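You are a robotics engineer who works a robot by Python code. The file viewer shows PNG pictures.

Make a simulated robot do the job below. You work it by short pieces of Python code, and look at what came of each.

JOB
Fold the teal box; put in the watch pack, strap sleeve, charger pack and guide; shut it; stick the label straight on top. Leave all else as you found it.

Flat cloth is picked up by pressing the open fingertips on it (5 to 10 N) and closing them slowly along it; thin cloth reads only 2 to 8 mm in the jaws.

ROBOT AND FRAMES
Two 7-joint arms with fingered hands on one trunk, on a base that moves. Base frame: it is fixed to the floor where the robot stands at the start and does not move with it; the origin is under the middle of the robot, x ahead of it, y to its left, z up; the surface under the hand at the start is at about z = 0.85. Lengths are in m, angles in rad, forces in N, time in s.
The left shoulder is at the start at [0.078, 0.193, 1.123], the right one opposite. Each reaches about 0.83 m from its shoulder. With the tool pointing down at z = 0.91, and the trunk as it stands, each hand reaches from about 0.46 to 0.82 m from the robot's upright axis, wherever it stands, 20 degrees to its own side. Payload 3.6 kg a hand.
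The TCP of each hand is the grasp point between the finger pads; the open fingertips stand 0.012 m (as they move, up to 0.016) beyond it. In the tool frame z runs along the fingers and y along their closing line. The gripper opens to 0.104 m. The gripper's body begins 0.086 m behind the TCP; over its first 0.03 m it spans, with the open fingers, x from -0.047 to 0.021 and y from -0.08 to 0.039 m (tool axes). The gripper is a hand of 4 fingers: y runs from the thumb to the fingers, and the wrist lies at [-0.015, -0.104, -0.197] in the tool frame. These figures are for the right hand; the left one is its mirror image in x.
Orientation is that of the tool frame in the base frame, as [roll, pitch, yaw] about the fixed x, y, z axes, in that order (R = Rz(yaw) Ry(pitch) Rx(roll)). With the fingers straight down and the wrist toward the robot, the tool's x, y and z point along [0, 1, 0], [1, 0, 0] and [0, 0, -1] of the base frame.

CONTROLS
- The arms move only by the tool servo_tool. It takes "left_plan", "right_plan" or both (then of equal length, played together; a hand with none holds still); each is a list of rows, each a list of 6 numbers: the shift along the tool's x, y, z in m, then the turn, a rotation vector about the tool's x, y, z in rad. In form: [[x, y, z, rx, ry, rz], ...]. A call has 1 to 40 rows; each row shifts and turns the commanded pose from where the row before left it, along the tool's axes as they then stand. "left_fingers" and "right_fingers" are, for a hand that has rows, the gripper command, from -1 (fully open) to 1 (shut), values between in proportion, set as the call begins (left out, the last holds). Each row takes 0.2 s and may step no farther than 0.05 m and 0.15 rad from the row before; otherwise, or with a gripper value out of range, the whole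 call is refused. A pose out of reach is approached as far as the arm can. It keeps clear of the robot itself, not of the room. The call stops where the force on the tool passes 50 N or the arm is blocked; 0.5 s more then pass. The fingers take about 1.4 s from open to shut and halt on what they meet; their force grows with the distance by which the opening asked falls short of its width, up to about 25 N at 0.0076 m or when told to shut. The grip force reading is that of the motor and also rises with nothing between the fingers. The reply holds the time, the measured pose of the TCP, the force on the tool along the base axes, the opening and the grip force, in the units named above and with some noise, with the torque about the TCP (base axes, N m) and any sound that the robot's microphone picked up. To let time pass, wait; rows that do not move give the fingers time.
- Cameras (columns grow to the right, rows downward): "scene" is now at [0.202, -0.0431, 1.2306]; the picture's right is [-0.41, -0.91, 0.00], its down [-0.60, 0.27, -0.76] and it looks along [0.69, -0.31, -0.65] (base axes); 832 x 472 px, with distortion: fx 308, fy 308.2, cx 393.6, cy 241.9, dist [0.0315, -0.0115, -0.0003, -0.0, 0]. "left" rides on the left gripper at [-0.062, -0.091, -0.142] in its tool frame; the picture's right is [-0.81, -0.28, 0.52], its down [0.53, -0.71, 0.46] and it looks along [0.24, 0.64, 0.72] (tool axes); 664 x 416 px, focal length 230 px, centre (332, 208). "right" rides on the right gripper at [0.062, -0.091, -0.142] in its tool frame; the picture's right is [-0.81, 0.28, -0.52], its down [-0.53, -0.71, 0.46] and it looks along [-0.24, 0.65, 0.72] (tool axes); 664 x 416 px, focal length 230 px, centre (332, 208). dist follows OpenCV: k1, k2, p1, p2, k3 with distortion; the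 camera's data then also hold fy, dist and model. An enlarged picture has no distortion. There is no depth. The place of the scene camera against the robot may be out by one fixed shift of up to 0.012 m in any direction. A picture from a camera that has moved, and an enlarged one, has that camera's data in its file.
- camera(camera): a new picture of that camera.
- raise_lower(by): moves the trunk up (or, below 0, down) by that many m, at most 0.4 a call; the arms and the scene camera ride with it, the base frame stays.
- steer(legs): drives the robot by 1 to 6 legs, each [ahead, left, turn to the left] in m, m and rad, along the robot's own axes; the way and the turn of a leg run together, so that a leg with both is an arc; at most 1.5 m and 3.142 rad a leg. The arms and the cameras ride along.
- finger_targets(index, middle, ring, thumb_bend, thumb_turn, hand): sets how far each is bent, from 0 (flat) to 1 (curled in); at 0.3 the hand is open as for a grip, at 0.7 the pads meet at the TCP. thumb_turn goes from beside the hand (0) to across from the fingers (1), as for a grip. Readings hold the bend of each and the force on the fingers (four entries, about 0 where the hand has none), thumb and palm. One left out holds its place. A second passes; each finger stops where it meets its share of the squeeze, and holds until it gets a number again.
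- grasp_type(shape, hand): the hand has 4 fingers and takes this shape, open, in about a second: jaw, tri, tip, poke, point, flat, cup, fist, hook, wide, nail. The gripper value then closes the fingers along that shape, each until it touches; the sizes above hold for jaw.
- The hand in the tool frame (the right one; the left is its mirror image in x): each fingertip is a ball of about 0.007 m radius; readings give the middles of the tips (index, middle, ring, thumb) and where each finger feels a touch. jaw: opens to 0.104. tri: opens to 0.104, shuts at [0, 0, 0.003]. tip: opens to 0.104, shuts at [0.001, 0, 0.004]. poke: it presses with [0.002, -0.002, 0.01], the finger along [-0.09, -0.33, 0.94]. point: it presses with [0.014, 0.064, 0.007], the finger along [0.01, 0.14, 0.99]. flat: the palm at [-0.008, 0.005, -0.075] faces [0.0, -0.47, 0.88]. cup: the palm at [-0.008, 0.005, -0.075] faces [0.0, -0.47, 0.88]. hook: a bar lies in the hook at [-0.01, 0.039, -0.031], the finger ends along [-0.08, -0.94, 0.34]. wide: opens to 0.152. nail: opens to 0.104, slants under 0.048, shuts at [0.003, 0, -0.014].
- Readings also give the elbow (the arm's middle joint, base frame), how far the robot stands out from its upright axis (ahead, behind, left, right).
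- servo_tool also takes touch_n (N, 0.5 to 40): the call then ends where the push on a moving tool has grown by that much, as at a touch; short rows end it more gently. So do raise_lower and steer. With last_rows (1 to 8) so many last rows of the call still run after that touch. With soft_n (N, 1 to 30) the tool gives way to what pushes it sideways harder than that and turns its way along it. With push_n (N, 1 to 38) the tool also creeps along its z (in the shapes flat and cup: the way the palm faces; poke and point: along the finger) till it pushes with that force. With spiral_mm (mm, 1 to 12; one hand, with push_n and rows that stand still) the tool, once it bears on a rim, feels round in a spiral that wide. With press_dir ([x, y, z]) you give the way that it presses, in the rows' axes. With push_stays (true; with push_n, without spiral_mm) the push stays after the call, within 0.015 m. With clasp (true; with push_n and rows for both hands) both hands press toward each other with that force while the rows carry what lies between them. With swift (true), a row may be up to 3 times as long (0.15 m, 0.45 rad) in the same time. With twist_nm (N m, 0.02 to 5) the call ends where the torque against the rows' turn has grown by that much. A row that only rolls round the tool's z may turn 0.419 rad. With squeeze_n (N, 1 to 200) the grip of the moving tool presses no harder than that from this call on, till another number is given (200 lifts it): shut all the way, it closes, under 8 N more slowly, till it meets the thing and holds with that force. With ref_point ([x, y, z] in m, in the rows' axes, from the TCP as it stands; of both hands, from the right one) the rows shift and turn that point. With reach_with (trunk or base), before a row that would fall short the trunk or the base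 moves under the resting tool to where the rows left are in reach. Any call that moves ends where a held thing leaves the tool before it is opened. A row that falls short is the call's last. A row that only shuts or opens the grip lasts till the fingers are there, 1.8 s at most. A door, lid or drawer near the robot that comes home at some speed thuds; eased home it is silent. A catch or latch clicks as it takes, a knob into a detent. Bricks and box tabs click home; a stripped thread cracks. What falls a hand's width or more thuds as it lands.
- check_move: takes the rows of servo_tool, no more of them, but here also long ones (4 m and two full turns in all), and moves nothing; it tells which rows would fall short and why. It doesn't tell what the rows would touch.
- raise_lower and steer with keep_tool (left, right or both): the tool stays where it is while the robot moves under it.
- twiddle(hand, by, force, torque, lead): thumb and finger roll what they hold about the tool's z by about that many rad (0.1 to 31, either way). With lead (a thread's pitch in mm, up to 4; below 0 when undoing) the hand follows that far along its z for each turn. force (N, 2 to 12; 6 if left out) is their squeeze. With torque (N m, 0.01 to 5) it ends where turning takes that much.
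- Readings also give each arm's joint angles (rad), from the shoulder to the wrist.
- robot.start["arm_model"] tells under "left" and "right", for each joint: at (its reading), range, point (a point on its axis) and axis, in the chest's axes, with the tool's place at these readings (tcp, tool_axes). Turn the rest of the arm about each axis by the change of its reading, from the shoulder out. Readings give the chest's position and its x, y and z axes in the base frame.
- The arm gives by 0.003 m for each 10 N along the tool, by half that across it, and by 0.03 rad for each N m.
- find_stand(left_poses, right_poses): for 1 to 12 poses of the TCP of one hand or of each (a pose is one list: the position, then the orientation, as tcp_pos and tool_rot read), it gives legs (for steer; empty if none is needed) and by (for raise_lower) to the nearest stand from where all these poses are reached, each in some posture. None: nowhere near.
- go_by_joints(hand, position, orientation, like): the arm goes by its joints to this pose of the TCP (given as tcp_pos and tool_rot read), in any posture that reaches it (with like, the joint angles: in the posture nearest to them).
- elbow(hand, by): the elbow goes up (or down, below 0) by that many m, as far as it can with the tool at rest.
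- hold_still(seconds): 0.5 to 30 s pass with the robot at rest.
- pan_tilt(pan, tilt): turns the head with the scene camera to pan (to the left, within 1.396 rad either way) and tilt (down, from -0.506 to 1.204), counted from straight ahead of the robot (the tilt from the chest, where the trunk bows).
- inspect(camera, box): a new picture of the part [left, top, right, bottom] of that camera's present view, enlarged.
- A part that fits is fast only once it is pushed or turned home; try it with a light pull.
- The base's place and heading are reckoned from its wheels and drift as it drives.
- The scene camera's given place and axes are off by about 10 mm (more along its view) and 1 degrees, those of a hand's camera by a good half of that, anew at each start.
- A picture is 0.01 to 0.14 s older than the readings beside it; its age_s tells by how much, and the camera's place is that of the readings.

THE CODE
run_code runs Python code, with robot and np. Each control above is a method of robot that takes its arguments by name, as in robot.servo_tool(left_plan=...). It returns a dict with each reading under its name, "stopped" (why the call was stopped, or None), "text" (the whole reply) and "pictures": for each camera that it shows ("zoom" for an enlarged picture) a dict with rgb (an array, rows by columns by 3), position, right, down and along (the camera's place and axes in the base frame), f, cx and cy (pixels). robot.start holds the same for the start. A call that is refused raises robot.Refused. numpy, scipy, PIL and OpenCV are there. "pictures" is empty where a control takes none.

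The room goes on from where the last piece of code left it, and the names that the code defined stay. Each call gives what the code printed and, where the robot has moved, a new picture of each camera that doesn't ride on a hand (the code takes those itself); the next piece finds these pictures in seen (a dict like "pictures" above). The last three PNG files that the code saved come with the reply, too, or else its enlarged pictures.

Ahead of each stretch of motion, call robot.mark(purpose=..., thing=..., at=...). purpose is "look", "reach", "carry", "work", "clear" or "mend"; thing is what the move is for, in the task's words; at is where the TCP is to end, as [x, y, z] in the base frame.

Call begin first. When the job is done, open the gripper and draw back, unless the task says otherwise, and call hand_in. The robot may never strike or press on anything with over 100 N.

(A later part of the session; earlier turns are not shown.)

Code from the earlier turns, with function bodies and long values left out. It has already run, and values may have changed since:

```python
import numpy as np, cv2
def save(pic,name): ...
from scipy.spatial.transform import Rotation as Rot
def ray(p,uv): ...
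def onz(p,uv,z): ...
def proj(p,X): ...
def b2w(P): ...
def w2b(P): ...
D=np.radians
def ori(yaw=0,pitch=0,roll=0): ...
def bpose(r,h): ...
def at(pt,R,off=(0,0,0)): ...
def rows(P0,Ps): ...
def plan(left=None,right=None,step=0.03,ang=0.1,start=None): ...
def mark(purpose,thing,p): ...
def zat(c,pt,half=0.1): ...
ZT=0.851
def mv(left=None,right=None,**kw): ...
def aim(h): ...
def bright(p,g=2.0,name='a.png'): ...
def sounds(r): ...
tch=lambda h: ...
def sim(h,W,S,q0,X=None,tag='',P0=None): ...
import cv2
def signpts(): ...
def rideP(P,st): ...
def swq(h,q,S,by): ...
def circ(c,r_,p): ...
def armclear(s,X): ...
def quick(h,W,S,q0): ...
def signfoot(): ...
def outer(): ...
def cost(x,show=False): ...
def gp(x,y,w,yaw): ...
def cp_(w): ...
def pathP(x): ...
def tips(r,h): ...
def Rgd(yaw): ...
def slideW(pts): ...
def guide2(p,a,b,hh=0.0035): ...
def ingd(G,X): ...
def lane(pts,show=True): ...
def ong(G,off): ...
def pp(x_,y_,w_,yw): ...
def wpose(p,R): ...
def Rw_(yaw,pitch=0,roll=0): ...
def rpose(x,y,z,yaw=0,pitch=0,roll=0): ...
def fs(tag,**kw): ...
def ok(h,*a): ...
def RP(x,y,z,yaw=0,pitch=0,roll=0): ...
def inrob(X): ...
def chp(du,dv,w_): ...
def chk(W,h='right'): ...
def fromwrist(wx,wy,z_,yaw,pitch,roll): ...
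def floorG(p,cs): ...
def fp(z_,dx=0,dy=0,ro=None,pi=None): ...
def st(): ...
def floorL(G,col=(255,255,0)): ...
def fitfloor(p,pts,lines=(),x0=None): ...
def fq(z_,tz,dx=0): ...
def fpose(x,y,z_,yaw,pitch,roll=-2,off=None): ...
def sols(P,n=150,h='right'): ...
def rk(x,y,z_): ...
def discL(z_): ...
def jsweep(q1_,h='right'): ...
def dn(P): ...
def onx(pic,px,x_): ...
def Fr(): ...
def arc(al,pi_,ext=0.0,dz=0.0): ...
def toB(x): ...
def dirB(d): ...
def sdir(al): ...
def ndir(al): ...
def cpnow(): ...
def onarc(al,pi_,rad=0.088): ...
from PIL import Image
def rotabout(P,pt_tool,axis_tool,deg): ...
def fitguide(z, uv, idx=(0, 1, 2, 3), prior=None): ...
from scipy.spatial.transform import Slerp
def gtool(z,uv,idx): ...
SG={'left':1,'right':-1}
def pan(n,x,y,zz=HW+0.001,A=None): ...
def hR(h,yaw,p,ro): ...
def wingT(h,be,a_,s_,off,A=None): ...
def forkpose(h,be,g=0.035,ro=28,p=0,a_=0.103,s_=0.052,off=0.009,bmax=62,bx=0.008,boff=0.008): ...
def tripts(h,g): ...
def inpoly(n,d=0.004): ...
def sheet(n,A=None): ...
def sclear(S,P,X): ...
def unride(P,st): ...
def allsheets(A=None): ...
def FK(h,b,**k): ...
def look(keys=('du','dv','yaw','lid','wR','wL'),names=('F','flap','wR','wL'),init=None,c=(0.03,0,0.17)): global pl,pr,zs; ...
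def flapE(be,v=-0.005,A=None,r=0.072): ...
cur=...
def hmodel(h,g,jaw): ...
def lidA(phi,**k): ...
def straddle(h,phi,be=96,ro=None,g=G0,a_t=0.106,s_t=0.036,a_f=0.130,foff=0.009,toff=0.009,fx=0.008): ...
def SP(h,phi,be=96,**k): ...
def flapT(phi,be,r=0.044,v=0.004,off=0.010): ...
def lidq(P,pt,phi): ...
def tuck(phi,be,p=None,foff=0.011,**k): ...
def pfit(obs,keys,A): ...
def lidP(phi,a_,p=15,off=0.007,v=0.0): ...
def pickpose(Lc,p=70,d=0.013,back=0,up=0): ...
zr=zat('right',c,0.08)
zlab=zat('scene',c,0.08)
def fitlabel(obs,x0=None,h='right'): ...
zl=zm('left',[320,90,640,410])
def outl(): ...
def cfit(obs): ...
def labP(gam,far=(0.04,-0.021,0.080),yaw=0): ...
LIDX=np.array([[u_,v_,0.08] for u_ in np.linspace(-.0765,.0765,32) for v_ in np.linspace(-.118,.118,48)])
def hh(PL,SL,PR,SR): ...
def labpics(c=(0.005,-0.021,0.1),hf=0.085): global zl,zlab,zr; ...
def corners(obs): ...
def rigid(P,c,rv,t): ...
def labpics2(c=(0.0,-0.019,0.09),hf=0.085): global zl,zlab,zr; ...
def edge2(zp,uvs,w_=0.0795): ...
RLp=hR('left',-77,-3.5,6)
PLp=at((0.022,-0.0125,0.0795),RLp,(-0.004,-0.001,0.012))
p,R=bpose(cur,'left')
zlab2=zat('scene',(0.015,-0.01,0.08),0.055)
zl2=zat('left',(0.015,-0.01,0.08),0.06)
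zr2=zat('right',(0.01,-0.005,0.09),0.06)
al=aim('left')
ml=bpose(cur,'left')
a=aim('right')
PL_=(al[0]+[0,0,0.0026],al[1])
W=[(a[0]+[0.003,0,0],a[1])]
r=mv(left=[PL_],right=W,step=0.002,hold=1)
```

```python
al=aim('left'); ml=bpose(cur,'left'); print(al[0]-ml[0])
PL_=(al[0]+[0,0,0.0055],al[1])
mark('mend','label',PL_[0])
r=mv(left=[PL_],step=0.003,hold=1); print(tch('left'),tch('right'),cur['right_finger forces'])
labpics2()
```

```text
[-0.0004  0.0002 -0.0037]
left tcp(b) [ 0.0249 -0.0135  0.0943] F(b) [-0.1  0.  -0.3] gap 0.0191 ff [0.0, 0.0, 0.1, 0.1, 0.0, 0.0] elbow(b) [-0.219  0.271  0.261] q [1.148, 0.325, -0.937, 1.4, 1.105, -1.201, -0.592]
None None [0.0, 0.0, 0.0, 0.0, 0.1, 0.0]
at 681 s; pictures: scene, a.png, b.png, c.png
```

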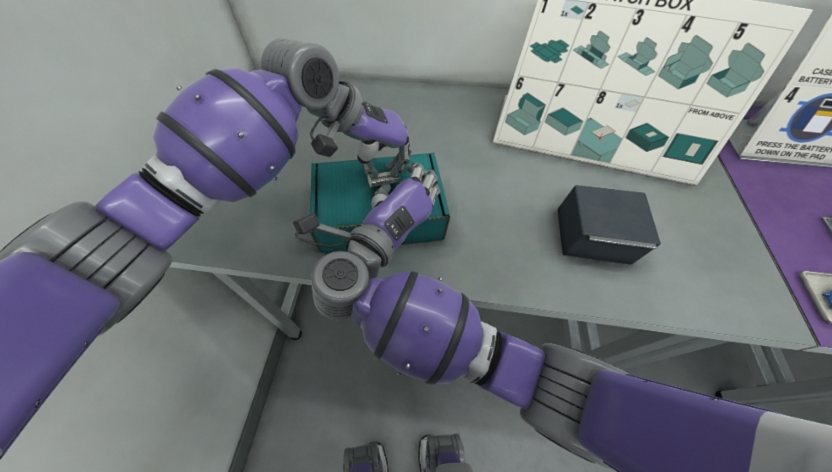

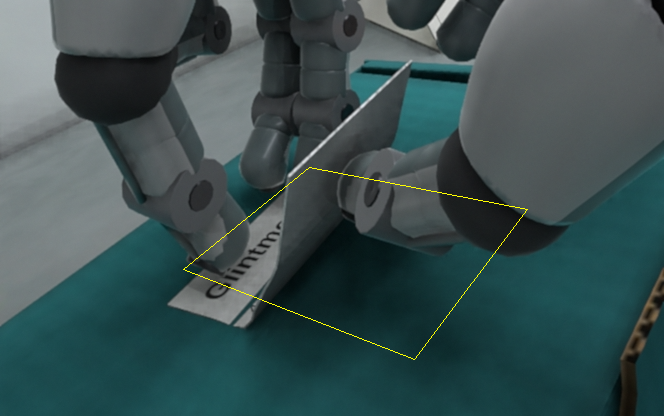

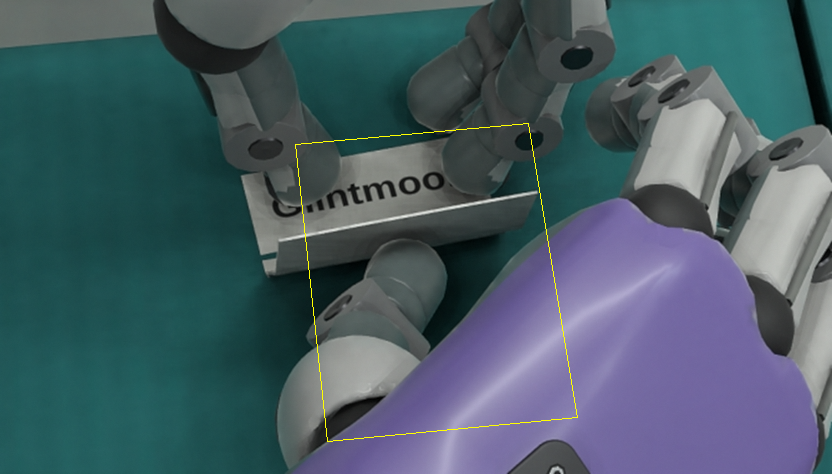

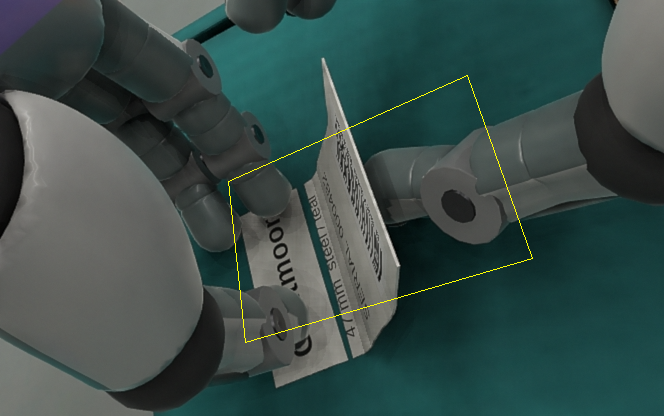

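```python
zlab2=zat('scene',(0.03,-0.01,0.08),0.075); zl2=zat('left',(0.015,-0.01,0.08),0.055); zr2=zat('right',(0.015,0.0,0.085),0.05)
def rect(p,ur=(-0.01,0.09),vr=(-0.08,0.06),w_=0.079,sc=8000):
    U=np.arange(ur[1],ur[0],-1/sc); V=np.arange(vr[1],vr[0],-1/sc); VV,UU=np.meshgrid(V,U)
    uv=proj(p,b2w(np.stack([UU.ravel(),VV.ravel(),np.full(UU.size,w_)],1))).reshape(*UU.shape,2).astype(np.float32)
    return cv2.remap(np.asarray(p['rgb']).astype(np.uint8),uv[...,0],uv[...,1],cv2.INTER_CUBIC)
Image.fromarray(rect(zlab2)).save('a.png'); Image.fromarray(rect(zl2)).save('b.png'); Image.fromarray(rect(zr2)).save('c.png')
```

```text
at 681 s; pictures: a.png, b.png, c.png
```

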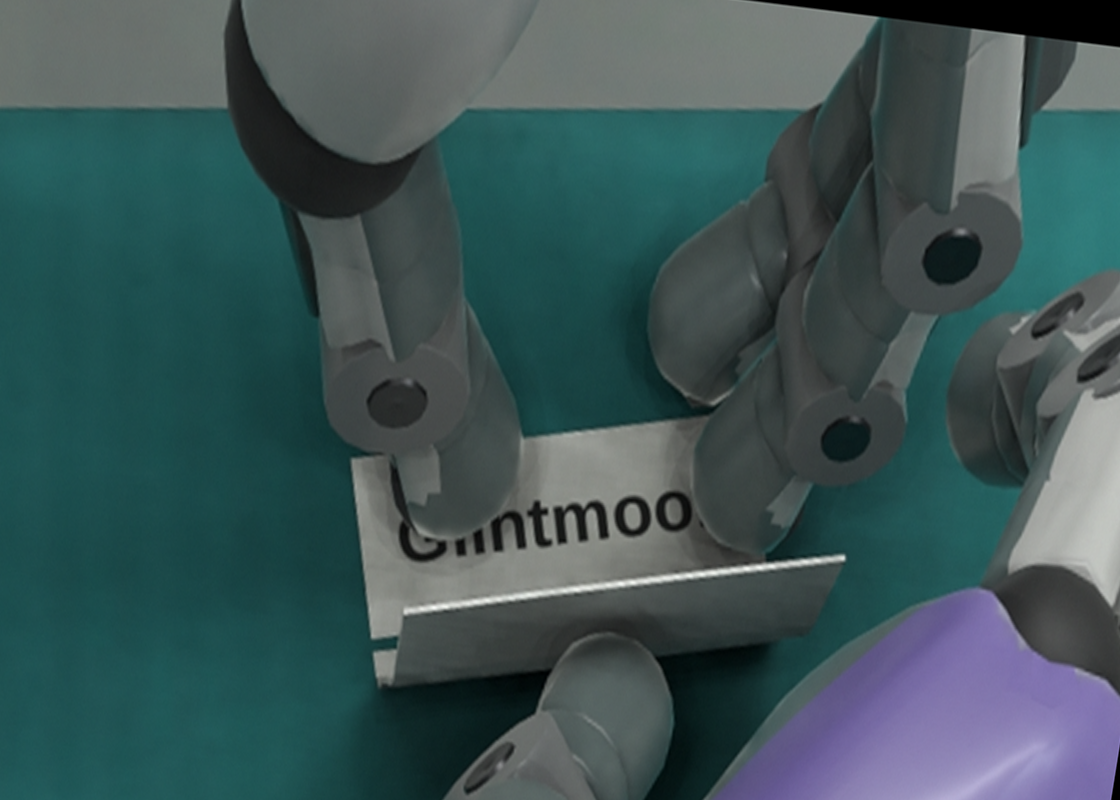

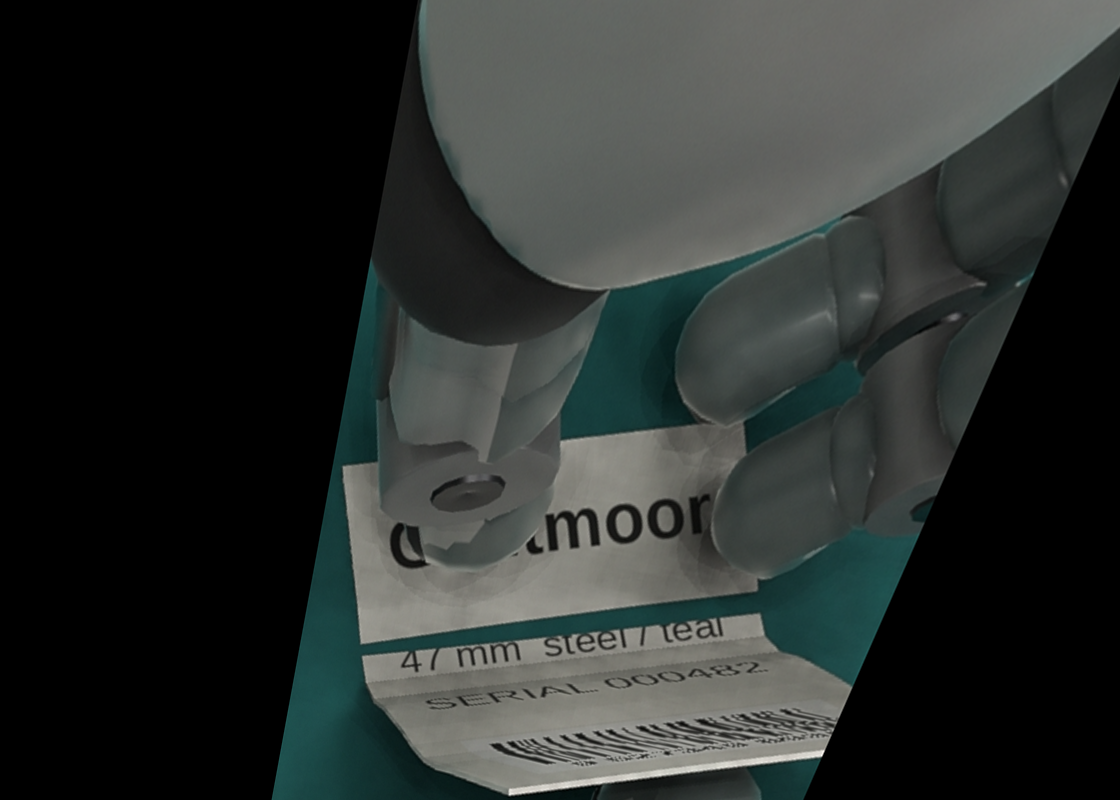

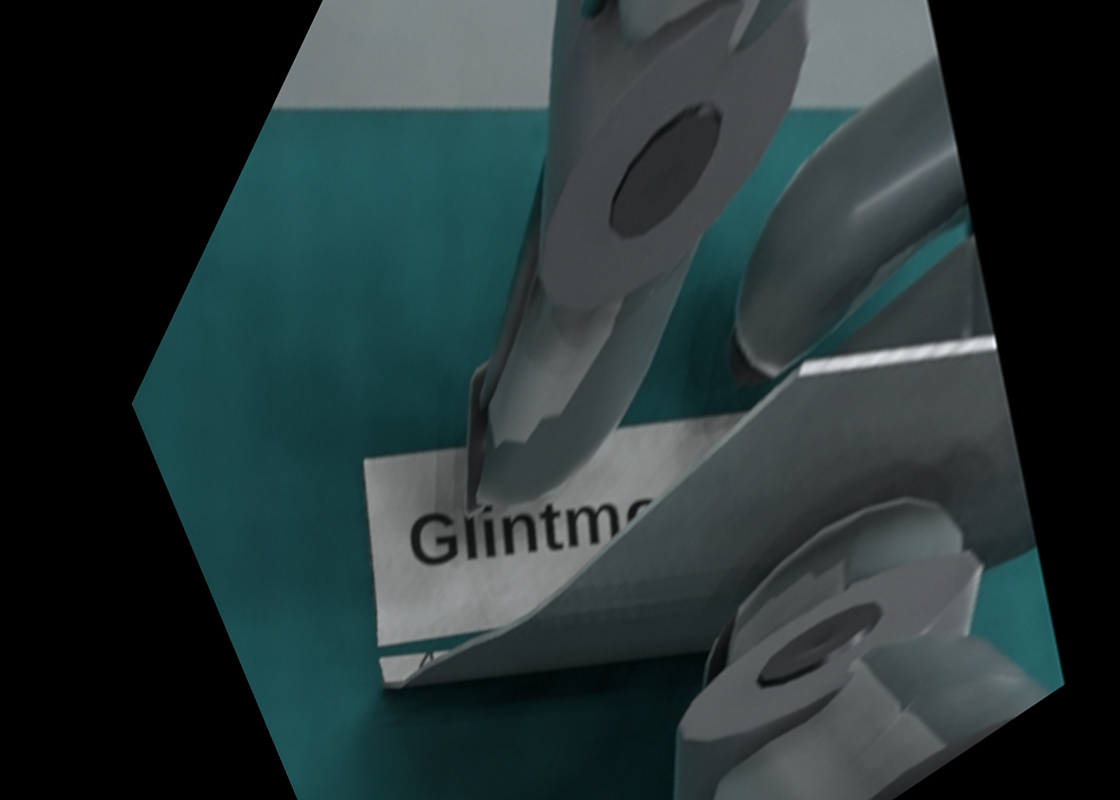

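```python
THR2=np.array(cur['right_fingertips'][3]); a=aim('right'); m=bpose(cur,'right'); print('thumb',np.round(m[0]+m[1]@THR2,4),np.round(a[0]+a[1]@THR2,4),THR2)
YL=6.5; Rz6=Rot.from_euler('z',D(YL)).as_matrix(); HG=np.array([0.0078,-0.0118,0.0793])
def onlab(inc,r,off): return HG+Rz6@np.array([-r*np.cos(D(inc))-off*np.sin(D(inc)),0,r*np.sin(D(inc))-off*np.cos(D(inc))])
T0=a[0]+a[1]@THR2; T1=onlab(42,0.039,0.0055)+[0,-0.005,0]; print(T1)
R1=ori(YL,50); sl=Slerp([0,1],Rot.from_matrix(np.stack([a[1],R1])))
W=[at(T0+(T1-T0)*s_,sl([t]).as_matrix()[0],THR2) for s_,t in((0.6,0.1),(1,0.35),(1,0.7),(1,1))]
S26=hmodel('right',0.025,True); print([sclear(S26,P,LIDX) for P in W])
RLh=hR('left',-80,-1.5,5); PLh=at((0.026,0.048,0.0792),RLh,(-0.004,-0.001,0.012)); ml=aim('left')
WL=[(ml[0]+[0.005,0.004,0.005],ml[1]),(PLh[0]+[0,0,0.005],RLh)]
print([hh(WL[-1],hmodel('left',0.0165,False),P,S26) for P in W],hh(ml,hmodel('left',0.0165,False),W[1],S26))
s=sim('right',W,cur,np.array(cur['right_joint angles']),P0=a); print(chk(W))
```

```text
thumb [-0.0203 -0.0139  0.1024] [-0.0208 -0.0146  0.1015] [-0.0002 -0.0261  0.0031]
[-0.0247 -0.0205  0.1013]
[(np.float64(0.0127), 24), (np.float64(0.0129), 24), (np.float64(0.013), 24), (np.float64(0.0131), 24)]
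[np.float64(0.041), np.float64(0.037), np.float64(0.017), np.float64(0.004)] 0.009
 err 0.0003 elbow tv [-0.463 -0.343] minw 0.136 wrist tv max -0.065 q4 [1.64 1.96] q6 [-1.67 -1.15] clear [0.317 0.167 0.08 ] 
   qend [ 0.74  0.54 -1.27  1.96 -0.88 -1.15  1.53] elbow [-0.252 -0.463  0.188]
every row is in reach
at 681 s; pictures: scene
```

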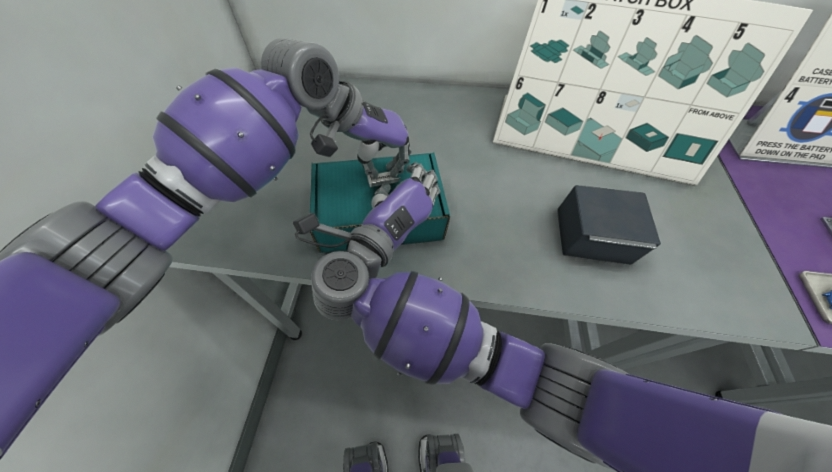

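```python
C=corners([[(zlab,(279,240)),(zl,(399,267)),(zr,(288,176))],[(zlab,(539,193)),(zl,(323,58)),(zr,(410,61))],[(zl,(392,317)),(zr,(282,262))],[(zl,(368,350)),(zr,(256,321))]])
zl2=zat('left',(-0.005,-0.01,0.1),0.05); zr2=zat('right',(-0.003,-0.005,0.1),0.05); bright(zl2,1.4,'b.png'); bright(zr2,1.6,'a.png')
```

```text
[-0.0263  0.0098  0.1228] [0.0007 0.0012 0.0009]
[-0.0199 -0.0401  0.1222] [0.0004 0.0008 0.0005]
[-0.0148  0.0116  0.1008] [0.0022 0.0022]
[0.0014 0.0127 0.0814] [0.002 0.002]
at 681 s; pictures: b.png, a.png
```

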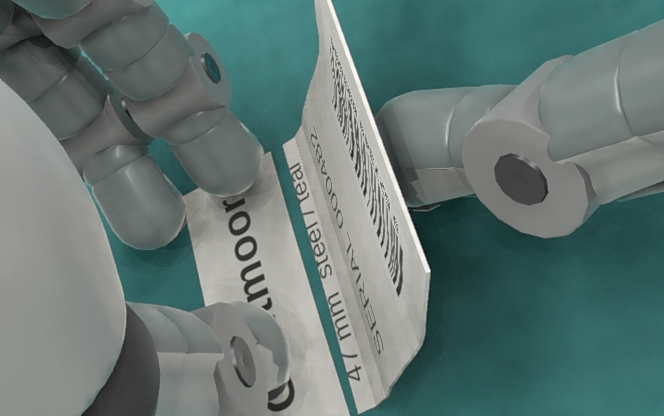

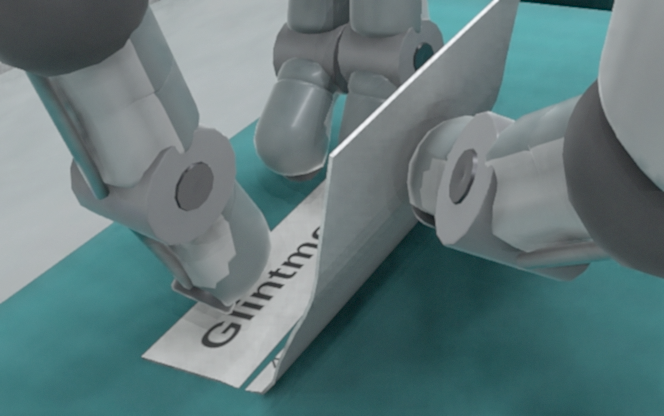

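```python
T1=np.array([-0.0245,-0.019,0.1015]); R1=ori(YL,42); sl=Slerp([0,1],Rot.from_matrix(np.stack([a[1],R1])))
W=[at(T0+(T1-T0)*s_,sl([t]).as_matrix()[0],THR2) for s_,t in((0.5,0.05),(1,0.3),(1,0.65),(1,1))]
PLh=at((0.028,0.066,0.0792),RLh,(-0.004,-0.001,0.012))
WL=[(ml[0]+[0.006,0.012,0.005],ml[1]),(PLh[0]+[0.002,-0.02,0.007],RLh),(PLh[0]+[0,0,0.004],RLh),(PLh[0]+[0,0,0.002],RLh)]
P0,Ps=plan(WL,W,0.012,0.09,{h:aim(h) for h in SG})
LB=np.array([c0+(c1-c0)*k+(C[1]-C[0])*j for c0,c1 in((C[0],C[2]),(C[2],C[3])) for k in np.linspace(0,1,6) for j in np.linspace(0,1,11)])
print([hh(pl_,hmodel('left',0.0165,False),pr_,S26) for pl_,pr_ in zip(Ps['left'],Ps['right'])]); print([sclear(S26[:24],P,LB)[0] for P in Ps['right']]); print([sclear(hmodel('left',0.0165,False),P,LB)[0] for P in Ps['left']])
```

```text
[np.float64(0.018), np.float64(0.018), np.float64(0.018), np.float64(0.017), np.float64(0.016), np.float64(0.015), np.float64(0.015), np.float64(0.015), np.float64(0.015), np.float64(0.016), np.float64(0.016), np.float64(0.016), np.float64(0.016), np.float64(0.016), np.float64(0.012)]
[np.float64(0.0127), np.float64(0.013), np.float64(0.0137), np.float64(0.0147), np.float64(0.0159), np.float64(0.0157), np.float64(0.0159), np.float64(0.0168), np.float64(0.0182), np.float64(0.0201), np.float64(0.0215), np.float64(0.0234), np.float64(0.0255), np.float64(0.0273), np.float64(0.029)]
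[np.float64(0.0115), np.float64(0.0145), np.float64(0.0174), np.float64(0.0181), np.float64(0.0188), np.float64(0.0195), np.float64(0.0203), np.float64(0.021), np.float64(0.0222), np.float64(0.0247), np.float64(0.0265), np.float64(0.029), np.float64(0.032), np.float64(0.0342), np.float64(0.0331)]
at 681 s; pictures: scene
```

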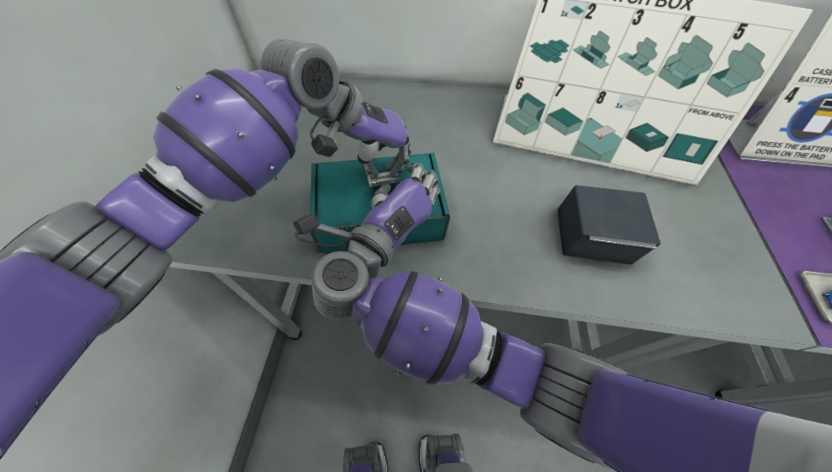

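```python
mark('mend','label',W[-1][0])
r=mv(left=WL,right=W,step=0.012,ang=0.09); print(tch('left'),tch('right'),cur['right_bend'])
labpics2(c=(-0.005,-0.012,0.1))
```

```text
left tcp(b) [0.0315 0.0666 0.0937] F(b) [ 0.2  1.2 -0.2] gap 0.0191 ff [0.0, 0.0, 0.1, 0.0, 0.0, 0.0] elbow(b) [-0.235  0.315  0.26 ] q [1.114, 0.475, -0.85, 1.389, 1.278, -1.232, -0.829]
right tcp(b) [-0.0081 -0.017   0.1218] F(b) [-0.  -0.2  0.1] gap 0.0379 ff [0.1, 0.0, 0.0, 0.1, 0.0, 0.0] elbow(b) [-0.324 -0.326  0.194] q [0.771, 0.529, -1.222, 2.004, -0.648, -1.169, 1.382]
None None [0.56, 0.56, 0.56, 0.55, 1.0]
at 685 s; pictures: scene, a.png, b.png, c.png
```

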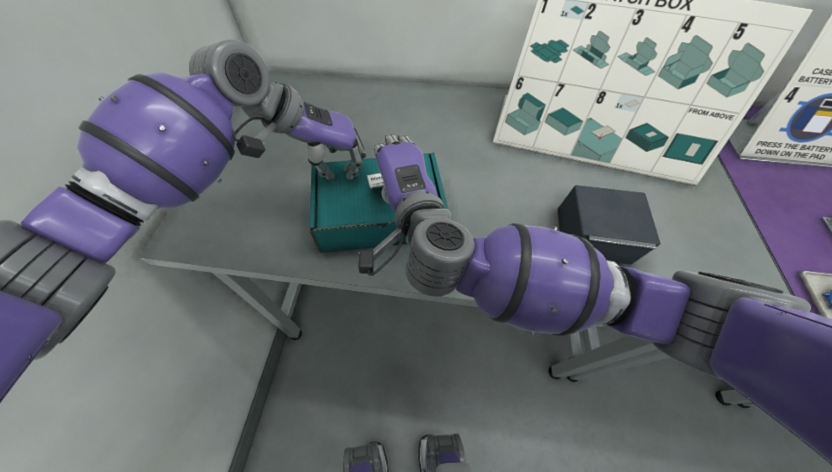

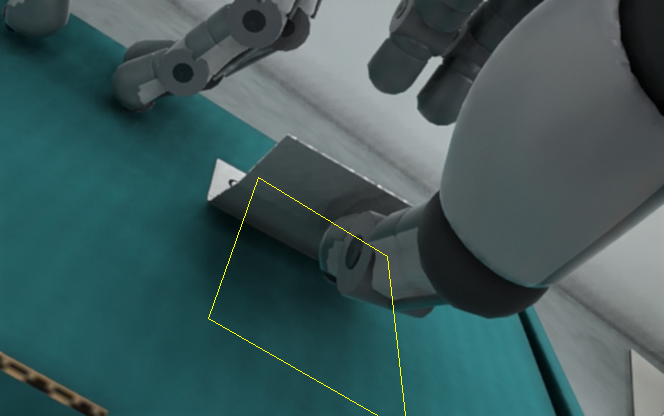

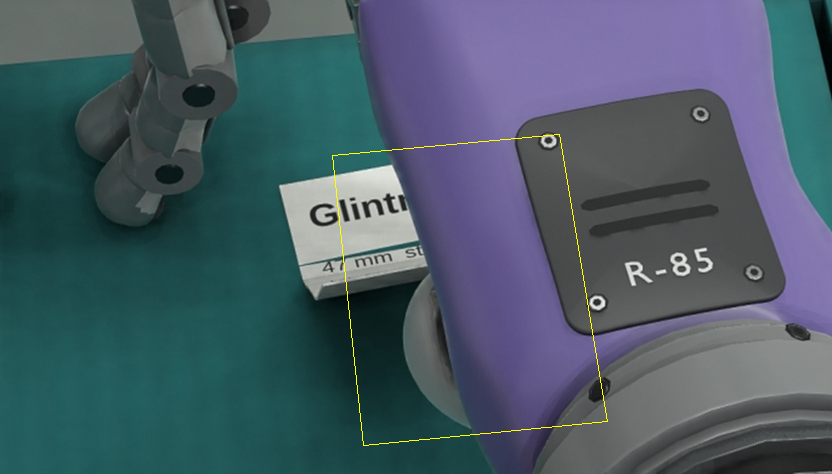

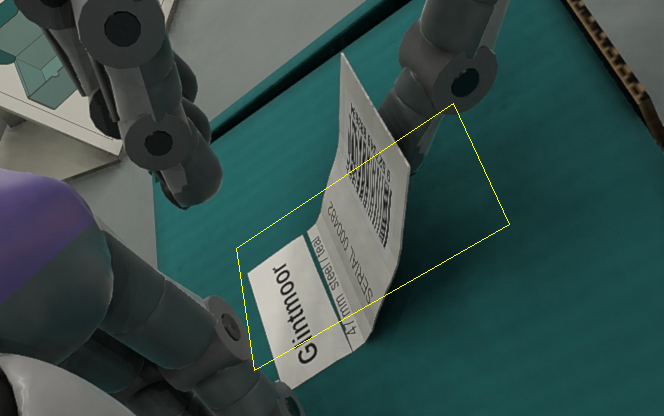

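```python
a=aim('right'); P=(np.array([-0.0125,a[0][1],0.114]),a[1])
mark('mend','label',P[0])
r=mv(left=[(PLh[0]+[0,0,-0.0025],RLh)],right=[P],step=0.004,squeeze_n=12); print(tch('left'),tch('right'))
if not r['stopped']:
    cur=robot.finger_targets(index=0.63,thumb_bend=0.63,thumb_turn=0.9,hand='right'); print(cur['stopped'],cur['right_fingertips'],cur['right_bend'],cur['right_finger forces'])
labpics2(c=(-0.005,-0.012,0.1))
```

```text
left tcp(b) [0.0313 0.0653 0.0912] F(b) [-0.2 -0.9  3.6] gap 0.0192 ff [3.7, 0.1, 0.0, 0.0, 0.0, 0.0] elbow(b) [-0.236  0.314  0.26 ] q [1.11, 0.469, -0.846, 1.374, 1.29, -1.23, -0.841]
right tcp(b) [-0.0136 -0.0163  0.1139] F(b) [-0.5  0.   0.4] gap 0.0379 ff [0.0, 0.1, 0.0, 0.0, 0.0, 0.1] elbow(b) [-0.327 -0.325  0.189] q [0.75, 0.527, -1.229, 1.997, -0.675, -1.164, 1.4]
[[-0.0129, 0.0153, 0.012], None, None, None] None
None [[0.0064, 0.0171, 0.0037], [-0.0116, 0.0247, 0.0028], [-0.027, 0.0262, 0.0003], [0.0133, -0.0193, 0.0045]] [0.62, 0.56, 0.56, 0.64, 0.94] [0.0, 0.0, 0.1, 0.1, 0.1, 0.0]
at 687 s; pictures: scene, a.png, b.png, c.png
```

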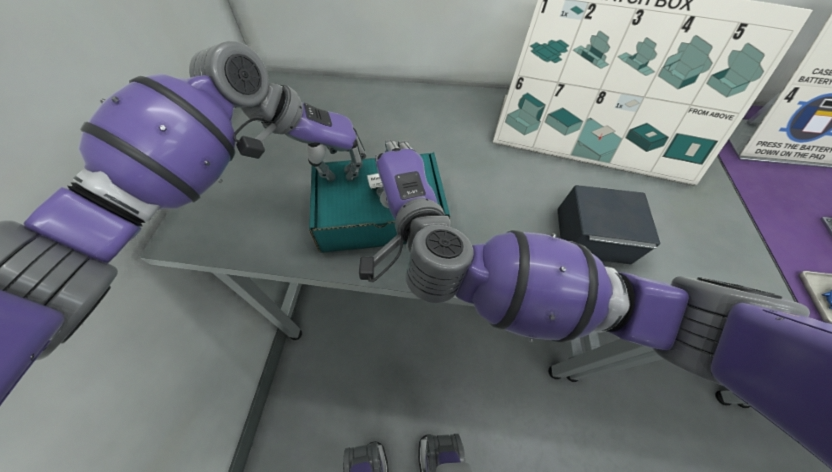

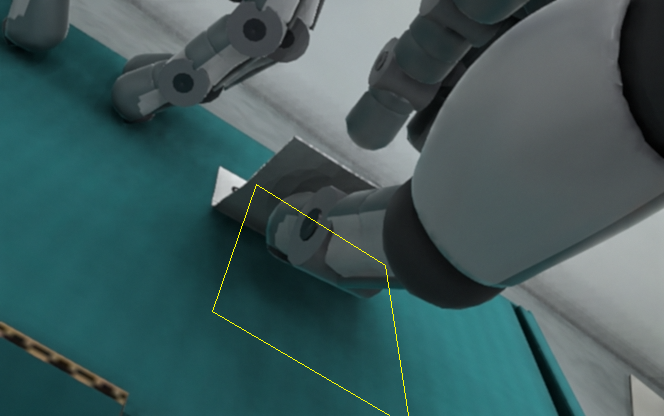

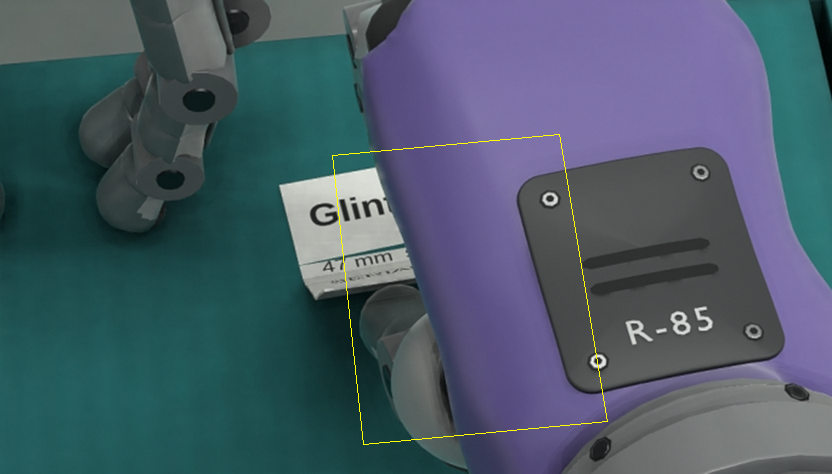

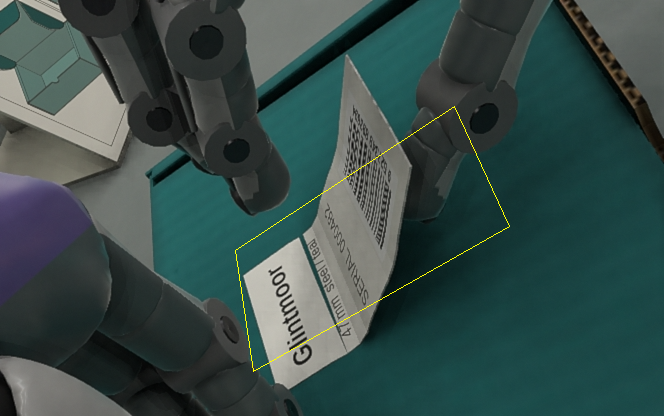

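```python
cur=robot.finger_targets(index=0.66,thumb_bend=0.66,thumb_turn=0.955,hand='right'); print(cur['stopped'],cur['right_fingertips'],cur['right_bend'],cur['right_finger forces'])
T_=np.array(cur['right_fingertips'])
if abs(T_[0,0]-T_[3,0])<0.002:
    cur=robot.finger_targets(index=0.76,thumb_bend=0.76,hand='right'); print(cur['stopped'],cur['right_fingertips'],cur['right_bend'],cur['right_finger forces'],tch('right'))
labpics2(c=(-0.005,-0.012,0.1))
```

```text
None [[0.0059, 0.012, 0.0048], [-0.0116, 0.0247, 0.0028], [-0.027, 0.0262, 0.0003], [0.006, -0.0137, 0.0048]] [0.65, 0.56, 0.56, 0.66, 0.99] [0.0, 0.1, 0.1, 0.0, 0.1, 0.0]
None [[0.0074, 0.0092, 0.0033], [-0.0116, 0.0247, 0.0028], [-0.027, 0.0262, 0.0003], [0.0072, -0.0017, 0.0011]] [0.7, 0.56, 0.56, 0.74, 0.99] [6.1, 0.0, 0.1, 0.0, 5.4, 0.0] [[0.0072, 0.004, 0.0016], None, None, [0.0069, 0.0043, 0.0016]]
at 689 s; pictures: scene, a.png, b.png, c.png
```

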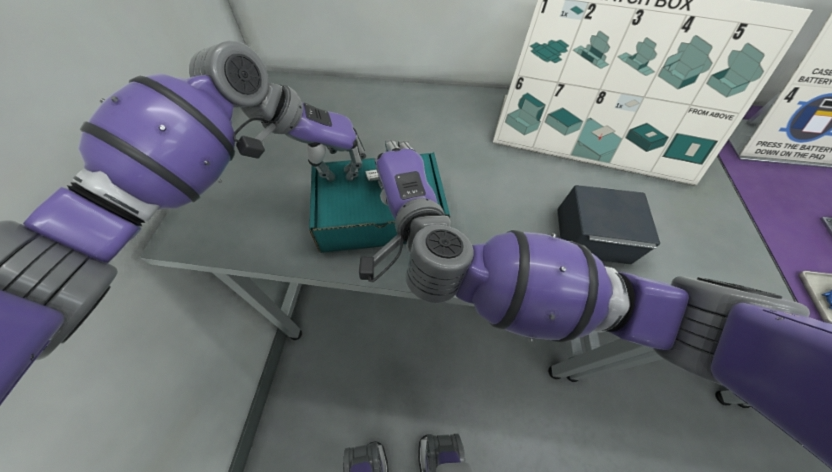

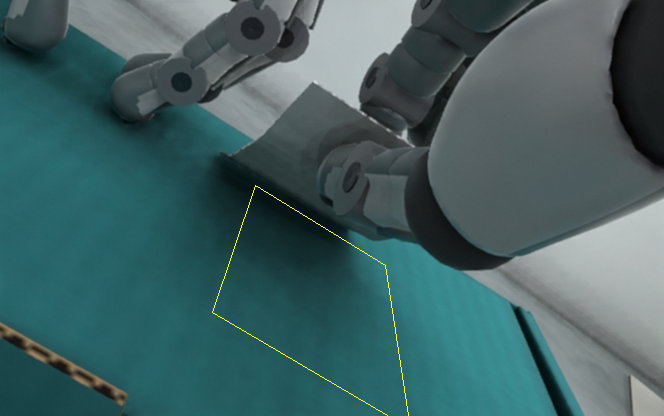

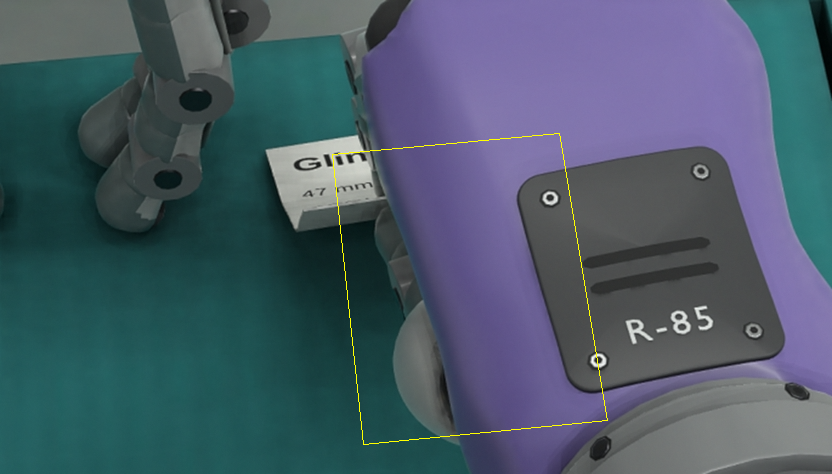

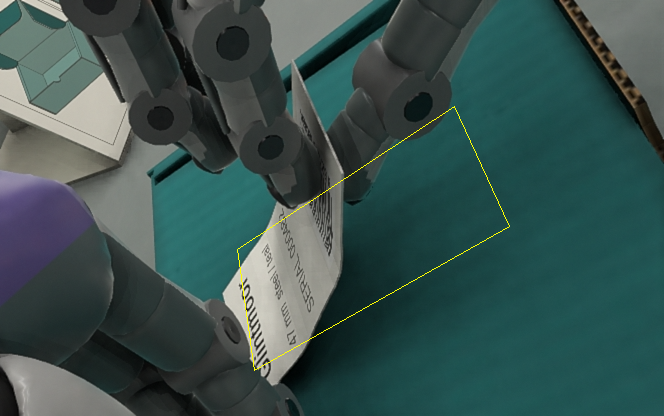

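```python
zl=zat('left',(0.012,-0.008,0.098),0.06); zr=zat('right',(0.01,-0.008,0.1),0.06); zlab=zat('scene',(0.01,0.0,0.1),0.05)
bright(zr,1.7,'a.png'); save(zlab,'b.png'); bright(zl,1.3,'c.png')
```

```text
at 689 s; pictures: a.png, b.png, c.png
```

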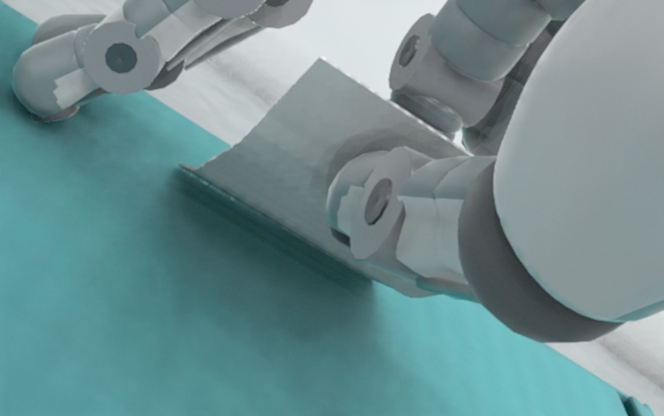

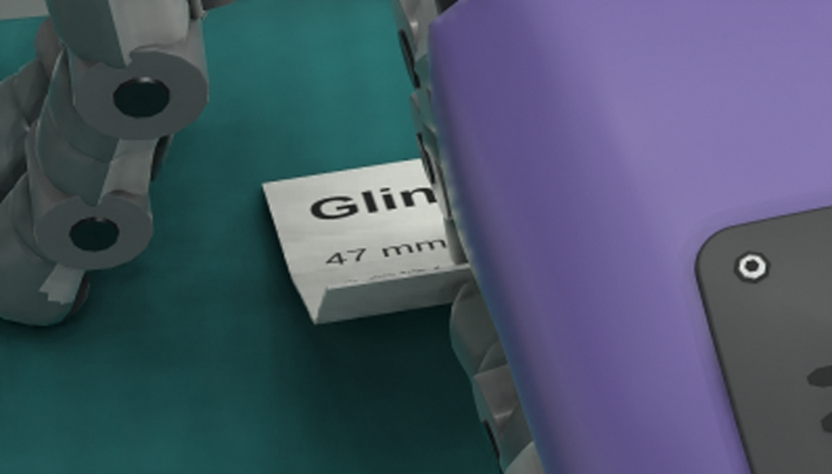

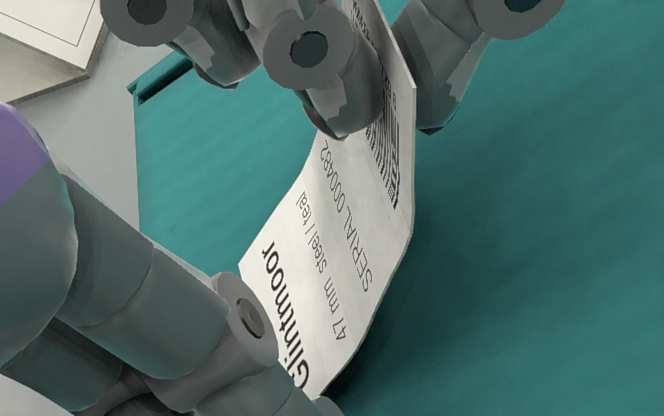

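```python
C=corners([[(zlab,(262,183)),(zr,(181,164))],[(zlab,(327,288)),(zr,(320,58)),(zl,(414,88))],[(zlab,(314,323)),(zl,(412,232)),(zr,(236,146))],[(zlab,(288,270)),(zl,(358,350))]])
for w_ in(0.0795,0.082,0.085):
    print(w_,'FR from left cam',np.round(w2b(onz(zl,(238,266),ZT+w_)),4)); edge2(zlab,[(262,183),(420,159)],w_)
p,R=bpose(cur,'right'); PIN=np.array([0.007,0.004,0.0016]); print('pinch',np.round(p+R@PIN,4))
```

```text
[0.0407 0.0186 0.0818] [0.0002 0.0002]
[-0.0197  0.0116  0.1273] [0.0006 0.0005 0.0002]
[-0.0046  0.0136  0.1049] [0.0004 0.0001 0.0005]
[0.0175 0.0161 0.0898] [0.0005 0.0005]
0.0795 FR from left cam [ 0.0476 -0.0306  0.0795]
[[0.0429, 0.0184, 0.0795], [0.0445, -0.0019, 0.0795]] mid [0.0437 0.0082 0.0795] yaw 4.6
0.082 FR from left cam [ 0.0458 -0.0278  0.082 ]
[[0.0405, 0.0183, 0.082], [0.0421, -0.0019, 0.082]] mid [0.0413 0.0082 0.082 ] yaw 4.6
0.085 FR from left cam [ 0.0437 -0.0244  0.085 ]
[[0.0376, 0.0183, 0.085], [0.0392, -0.0018, 0.085]] mid [0.0384 0.0082 0.085 ] yaw 4.6
pinch [-0.0104 -0.0087  0.1157]
at 689 s; pictures: none, as the robot has not moved
```

```python
a=aim('right'); m=bpose(cur,'right'); dR=Rot.from_matrix(a[1]@ori(YL,42).T).as_rotvec(); print(np.degrees(dR))
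R2=Rot.from_euler('y',-D(13)).as_matrix()@Rot.from_euler('z',-D(6.5)).as_matrix()@a[1]
W=[at((-0.014,-0.0165,0.115),R2,PIN),at((-0.016,-0.0170,0.1055),R2,PIN)]
RLp=hR('left',-85,-3,0); NIX=np.array([-0.011,0.0145,0.012])
PLp=at((0.0265,-0.021,0.0792),RLp,NIX); PLv=(PLp[0]+[0.02,0.016,0.032],RLp)
ml=aim('left'); WL=[(ml[0]+[0.006,-0.004,0.018],ml[1]),PLv]
SR=hmodel('right',0.025,True); SLf=hmodel('left',0.0165,False)
P0,Ps=plan(WL,W,0.012,0.06,{h:aim(h) for h in SG}); print([hh(pl_,SLf,pr_,SR) for pl_,pr_ in zip(Ps['left'],Ps['right'])],hh(PLp,SLf,W[-1],SR),sclear(hmodel('right',0.002,True),W[-1],LIDX))
print(robot.check_move(left_plan=rows(P0['left'],Ps['left']+[PLp]))['text'][:100])
mark('carry','label',W[-1][0])
r=mv(left=WL,right=W,step=0.012,ang=0.06); print(cur['right_fingertips'],tch('right'))
labpics2(c=(0.005,-0.018,0.092),hf=0.07)
```

```text
[ 0.3584 -0.1056  0.2757]
[np.float64(0.018), np.float64(0.024), np.float64(0.024), np.float64(0.025), np.float64(0.028), np.float64(0.031), np.float64(0.036)] 0.018 (np.float64(0.0066), 28)
every row is in reach
left fingertips at the last pose, as now bent (base frame): [[0.557, -0.191, 0
left tcp(b) [0.0565 0.0099 0.1232] F(b) [-0.5  0.1  1.2] gap 0.0186 ff [0.1, 0.0, 0.1, 0.0, 0.0, 0.0] elbow(b) [-0.189  0.244  0.3  ] q [1.309, 0.236, -0.888, 1.047, 1.325, -1.367, -0.911]
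right tcp(b) [-0.019  -0.022   0.1034] F(b) [-0.3 -0.2 -0.4] gap 0.0 ff [5.7, 0.0, 0.0, 0.0, 5.4, 0.0] elbow(b) [-0.347 -0.304  0.165] q [0.658, 0.464, -1.283, 1.852, -1.098, -1.239, 1.63]
[[0.0063, 0.0075, 0.0033], [-0.0116, 0.0247, 0.0028], [-0.027, 0.0262, 0.0003], [0.0072, -0.0017, 0.0011]] [[0.0069, 0.0048, 0.0022], None, None, [0.0066, 0.0031, 0.0022]]
at 691 s; pictures: scene, a.png, b.png, c.png
```

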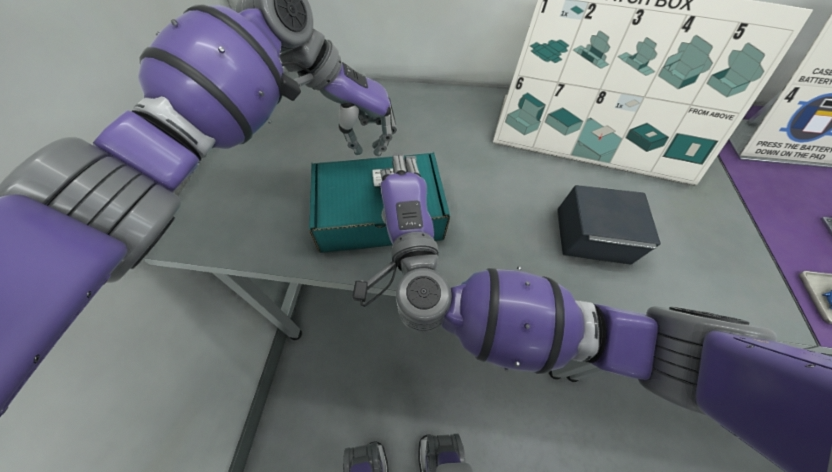

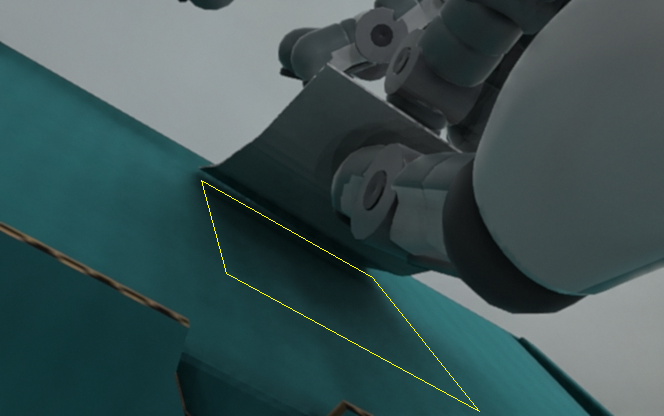

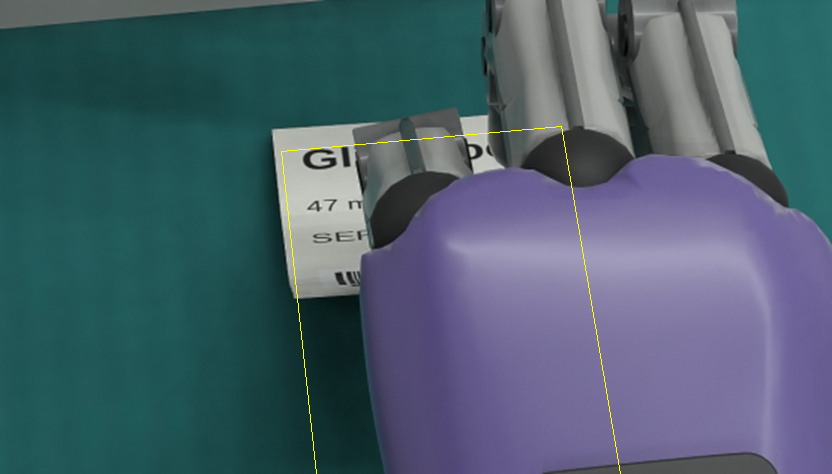

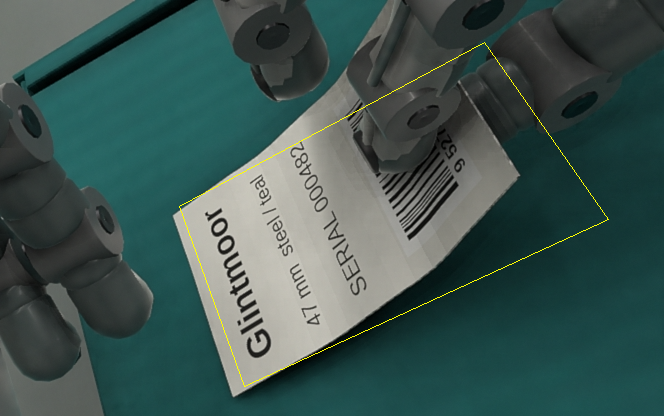

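```python
C=corners([[(zlab,(272,129)),(zl,(233,397)),(zr,(201,168))],[(zlab,(295,297)),(zl,(520,174)),(zr,(328,64))]])
print('left edge yaw',np.degrees(np.arctan2(*(C[0]-C[1])[[1,0]])))
for w_ in(0.0795,0.081): print(np.round(w2b(onz(zl,(173,215),ZT+w_)),4)); edge2(zlab,[(272,129),(487,115)],w_); edge2(zl,[(233,397),(173,215)],w_)
# far right corner: on its left-camera ray, 50 mm from the far left one, and on the scene's far-edge plane
o,d=ray(zl,(173,215)); o1,d1=ray(zlab,(272,129)); _,d2=ray(zlab,(487,115)); n=np.cross(d1,d2); X=o+d*((o1-o)@n)/(d@n); print(np.round(w2b(X),4),np.linalg.norm(w2b(X)-C[0]))
```

```text
[0.0429 0.0055 0.0813] [0.0005 0.0006 0.0002]
[-0.027   0.0051  0.1161] [0.0007 0.0004 0.0004]
left edge yaw 0.2871122981534795
[ 0.0422 -0.0442  0.0795]
[[0.0452, 0.0052, 0.0795], [0.0438, -0.0331, 0.0795]] mid [ 0.0445 -0.014   0.0795] yaw -2.1
[[0.0431, 0.0054, 0.0795], [0.0422, -0.0442, 0.0795]] mid [ 0.0427 -0.0194  0.0795] yaw -1.0
[ 0.0418 -0.0432  0.081 ]
[[0.0437, 0.0052, 0.081], [0.0424, -0.0329, 0.081]] mid [ 0.0431 -0.0139  0.081 ] yaw -2.1
[[0.0427, 0.0059, 0.081], [0.0418, -0.0432, 0.081]] mid [ 0.0422 -0.0186  0.081 ] yaw -1.0
[ 0.0417 -0.043   0.0813] 0.04849913990214181
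at 691 s; pictures: none, as the robot has not moved
```

```python
PLp=at((0.028,-0.0195,0.0792),RLp,NIX)
mark('work','label',PLp[0])
r=mv(left=[(PLp[0]+[0.002,0.002,0.012],RLp)],step=0.012,quiet=True); print(r['stopped'])
if not r['stopped']: r=mv(left=[(PLp[0]+[0,0,-0.0045],RLp)],step=0.003,touch_n=10,hold=3)
print(tch('left'),cur['right_finger forces']); sounds(cur)
p,R=bpose(cur,'left'); print([np.round(p+R@np.array(t),4) for t in tch('left') if t])
labpics2(c=(0.005,-0.018,0.088),hf=0.07)
```

```text
None
left tcp(b) [ 0.0386 -0.006   0.0915] F(b) [1.4 0.5 6.5] gap 0.0188 ff [3.5, 3.1, 0.0, 0.0, 0.1, 0.0] elbow(b) [-0.203  0.243  0.278] q [1.229, 0.236, -0.902, 1.107, 1.29, -1.302, -0.888]
[[-0.0055, 0.0167, 0.011], [0.0126, 0.0129, 0.0101], None, None] [5.6, 0.0, 0.1, 0.0, 5.5, 0.0]
[]
[array([ 0.0346, -0.0226,  0.0798]), array([ 0.0523, -0.0173,  0.0809])]
at 694 s; pictures: scene, a.png, b.png, c.png
```

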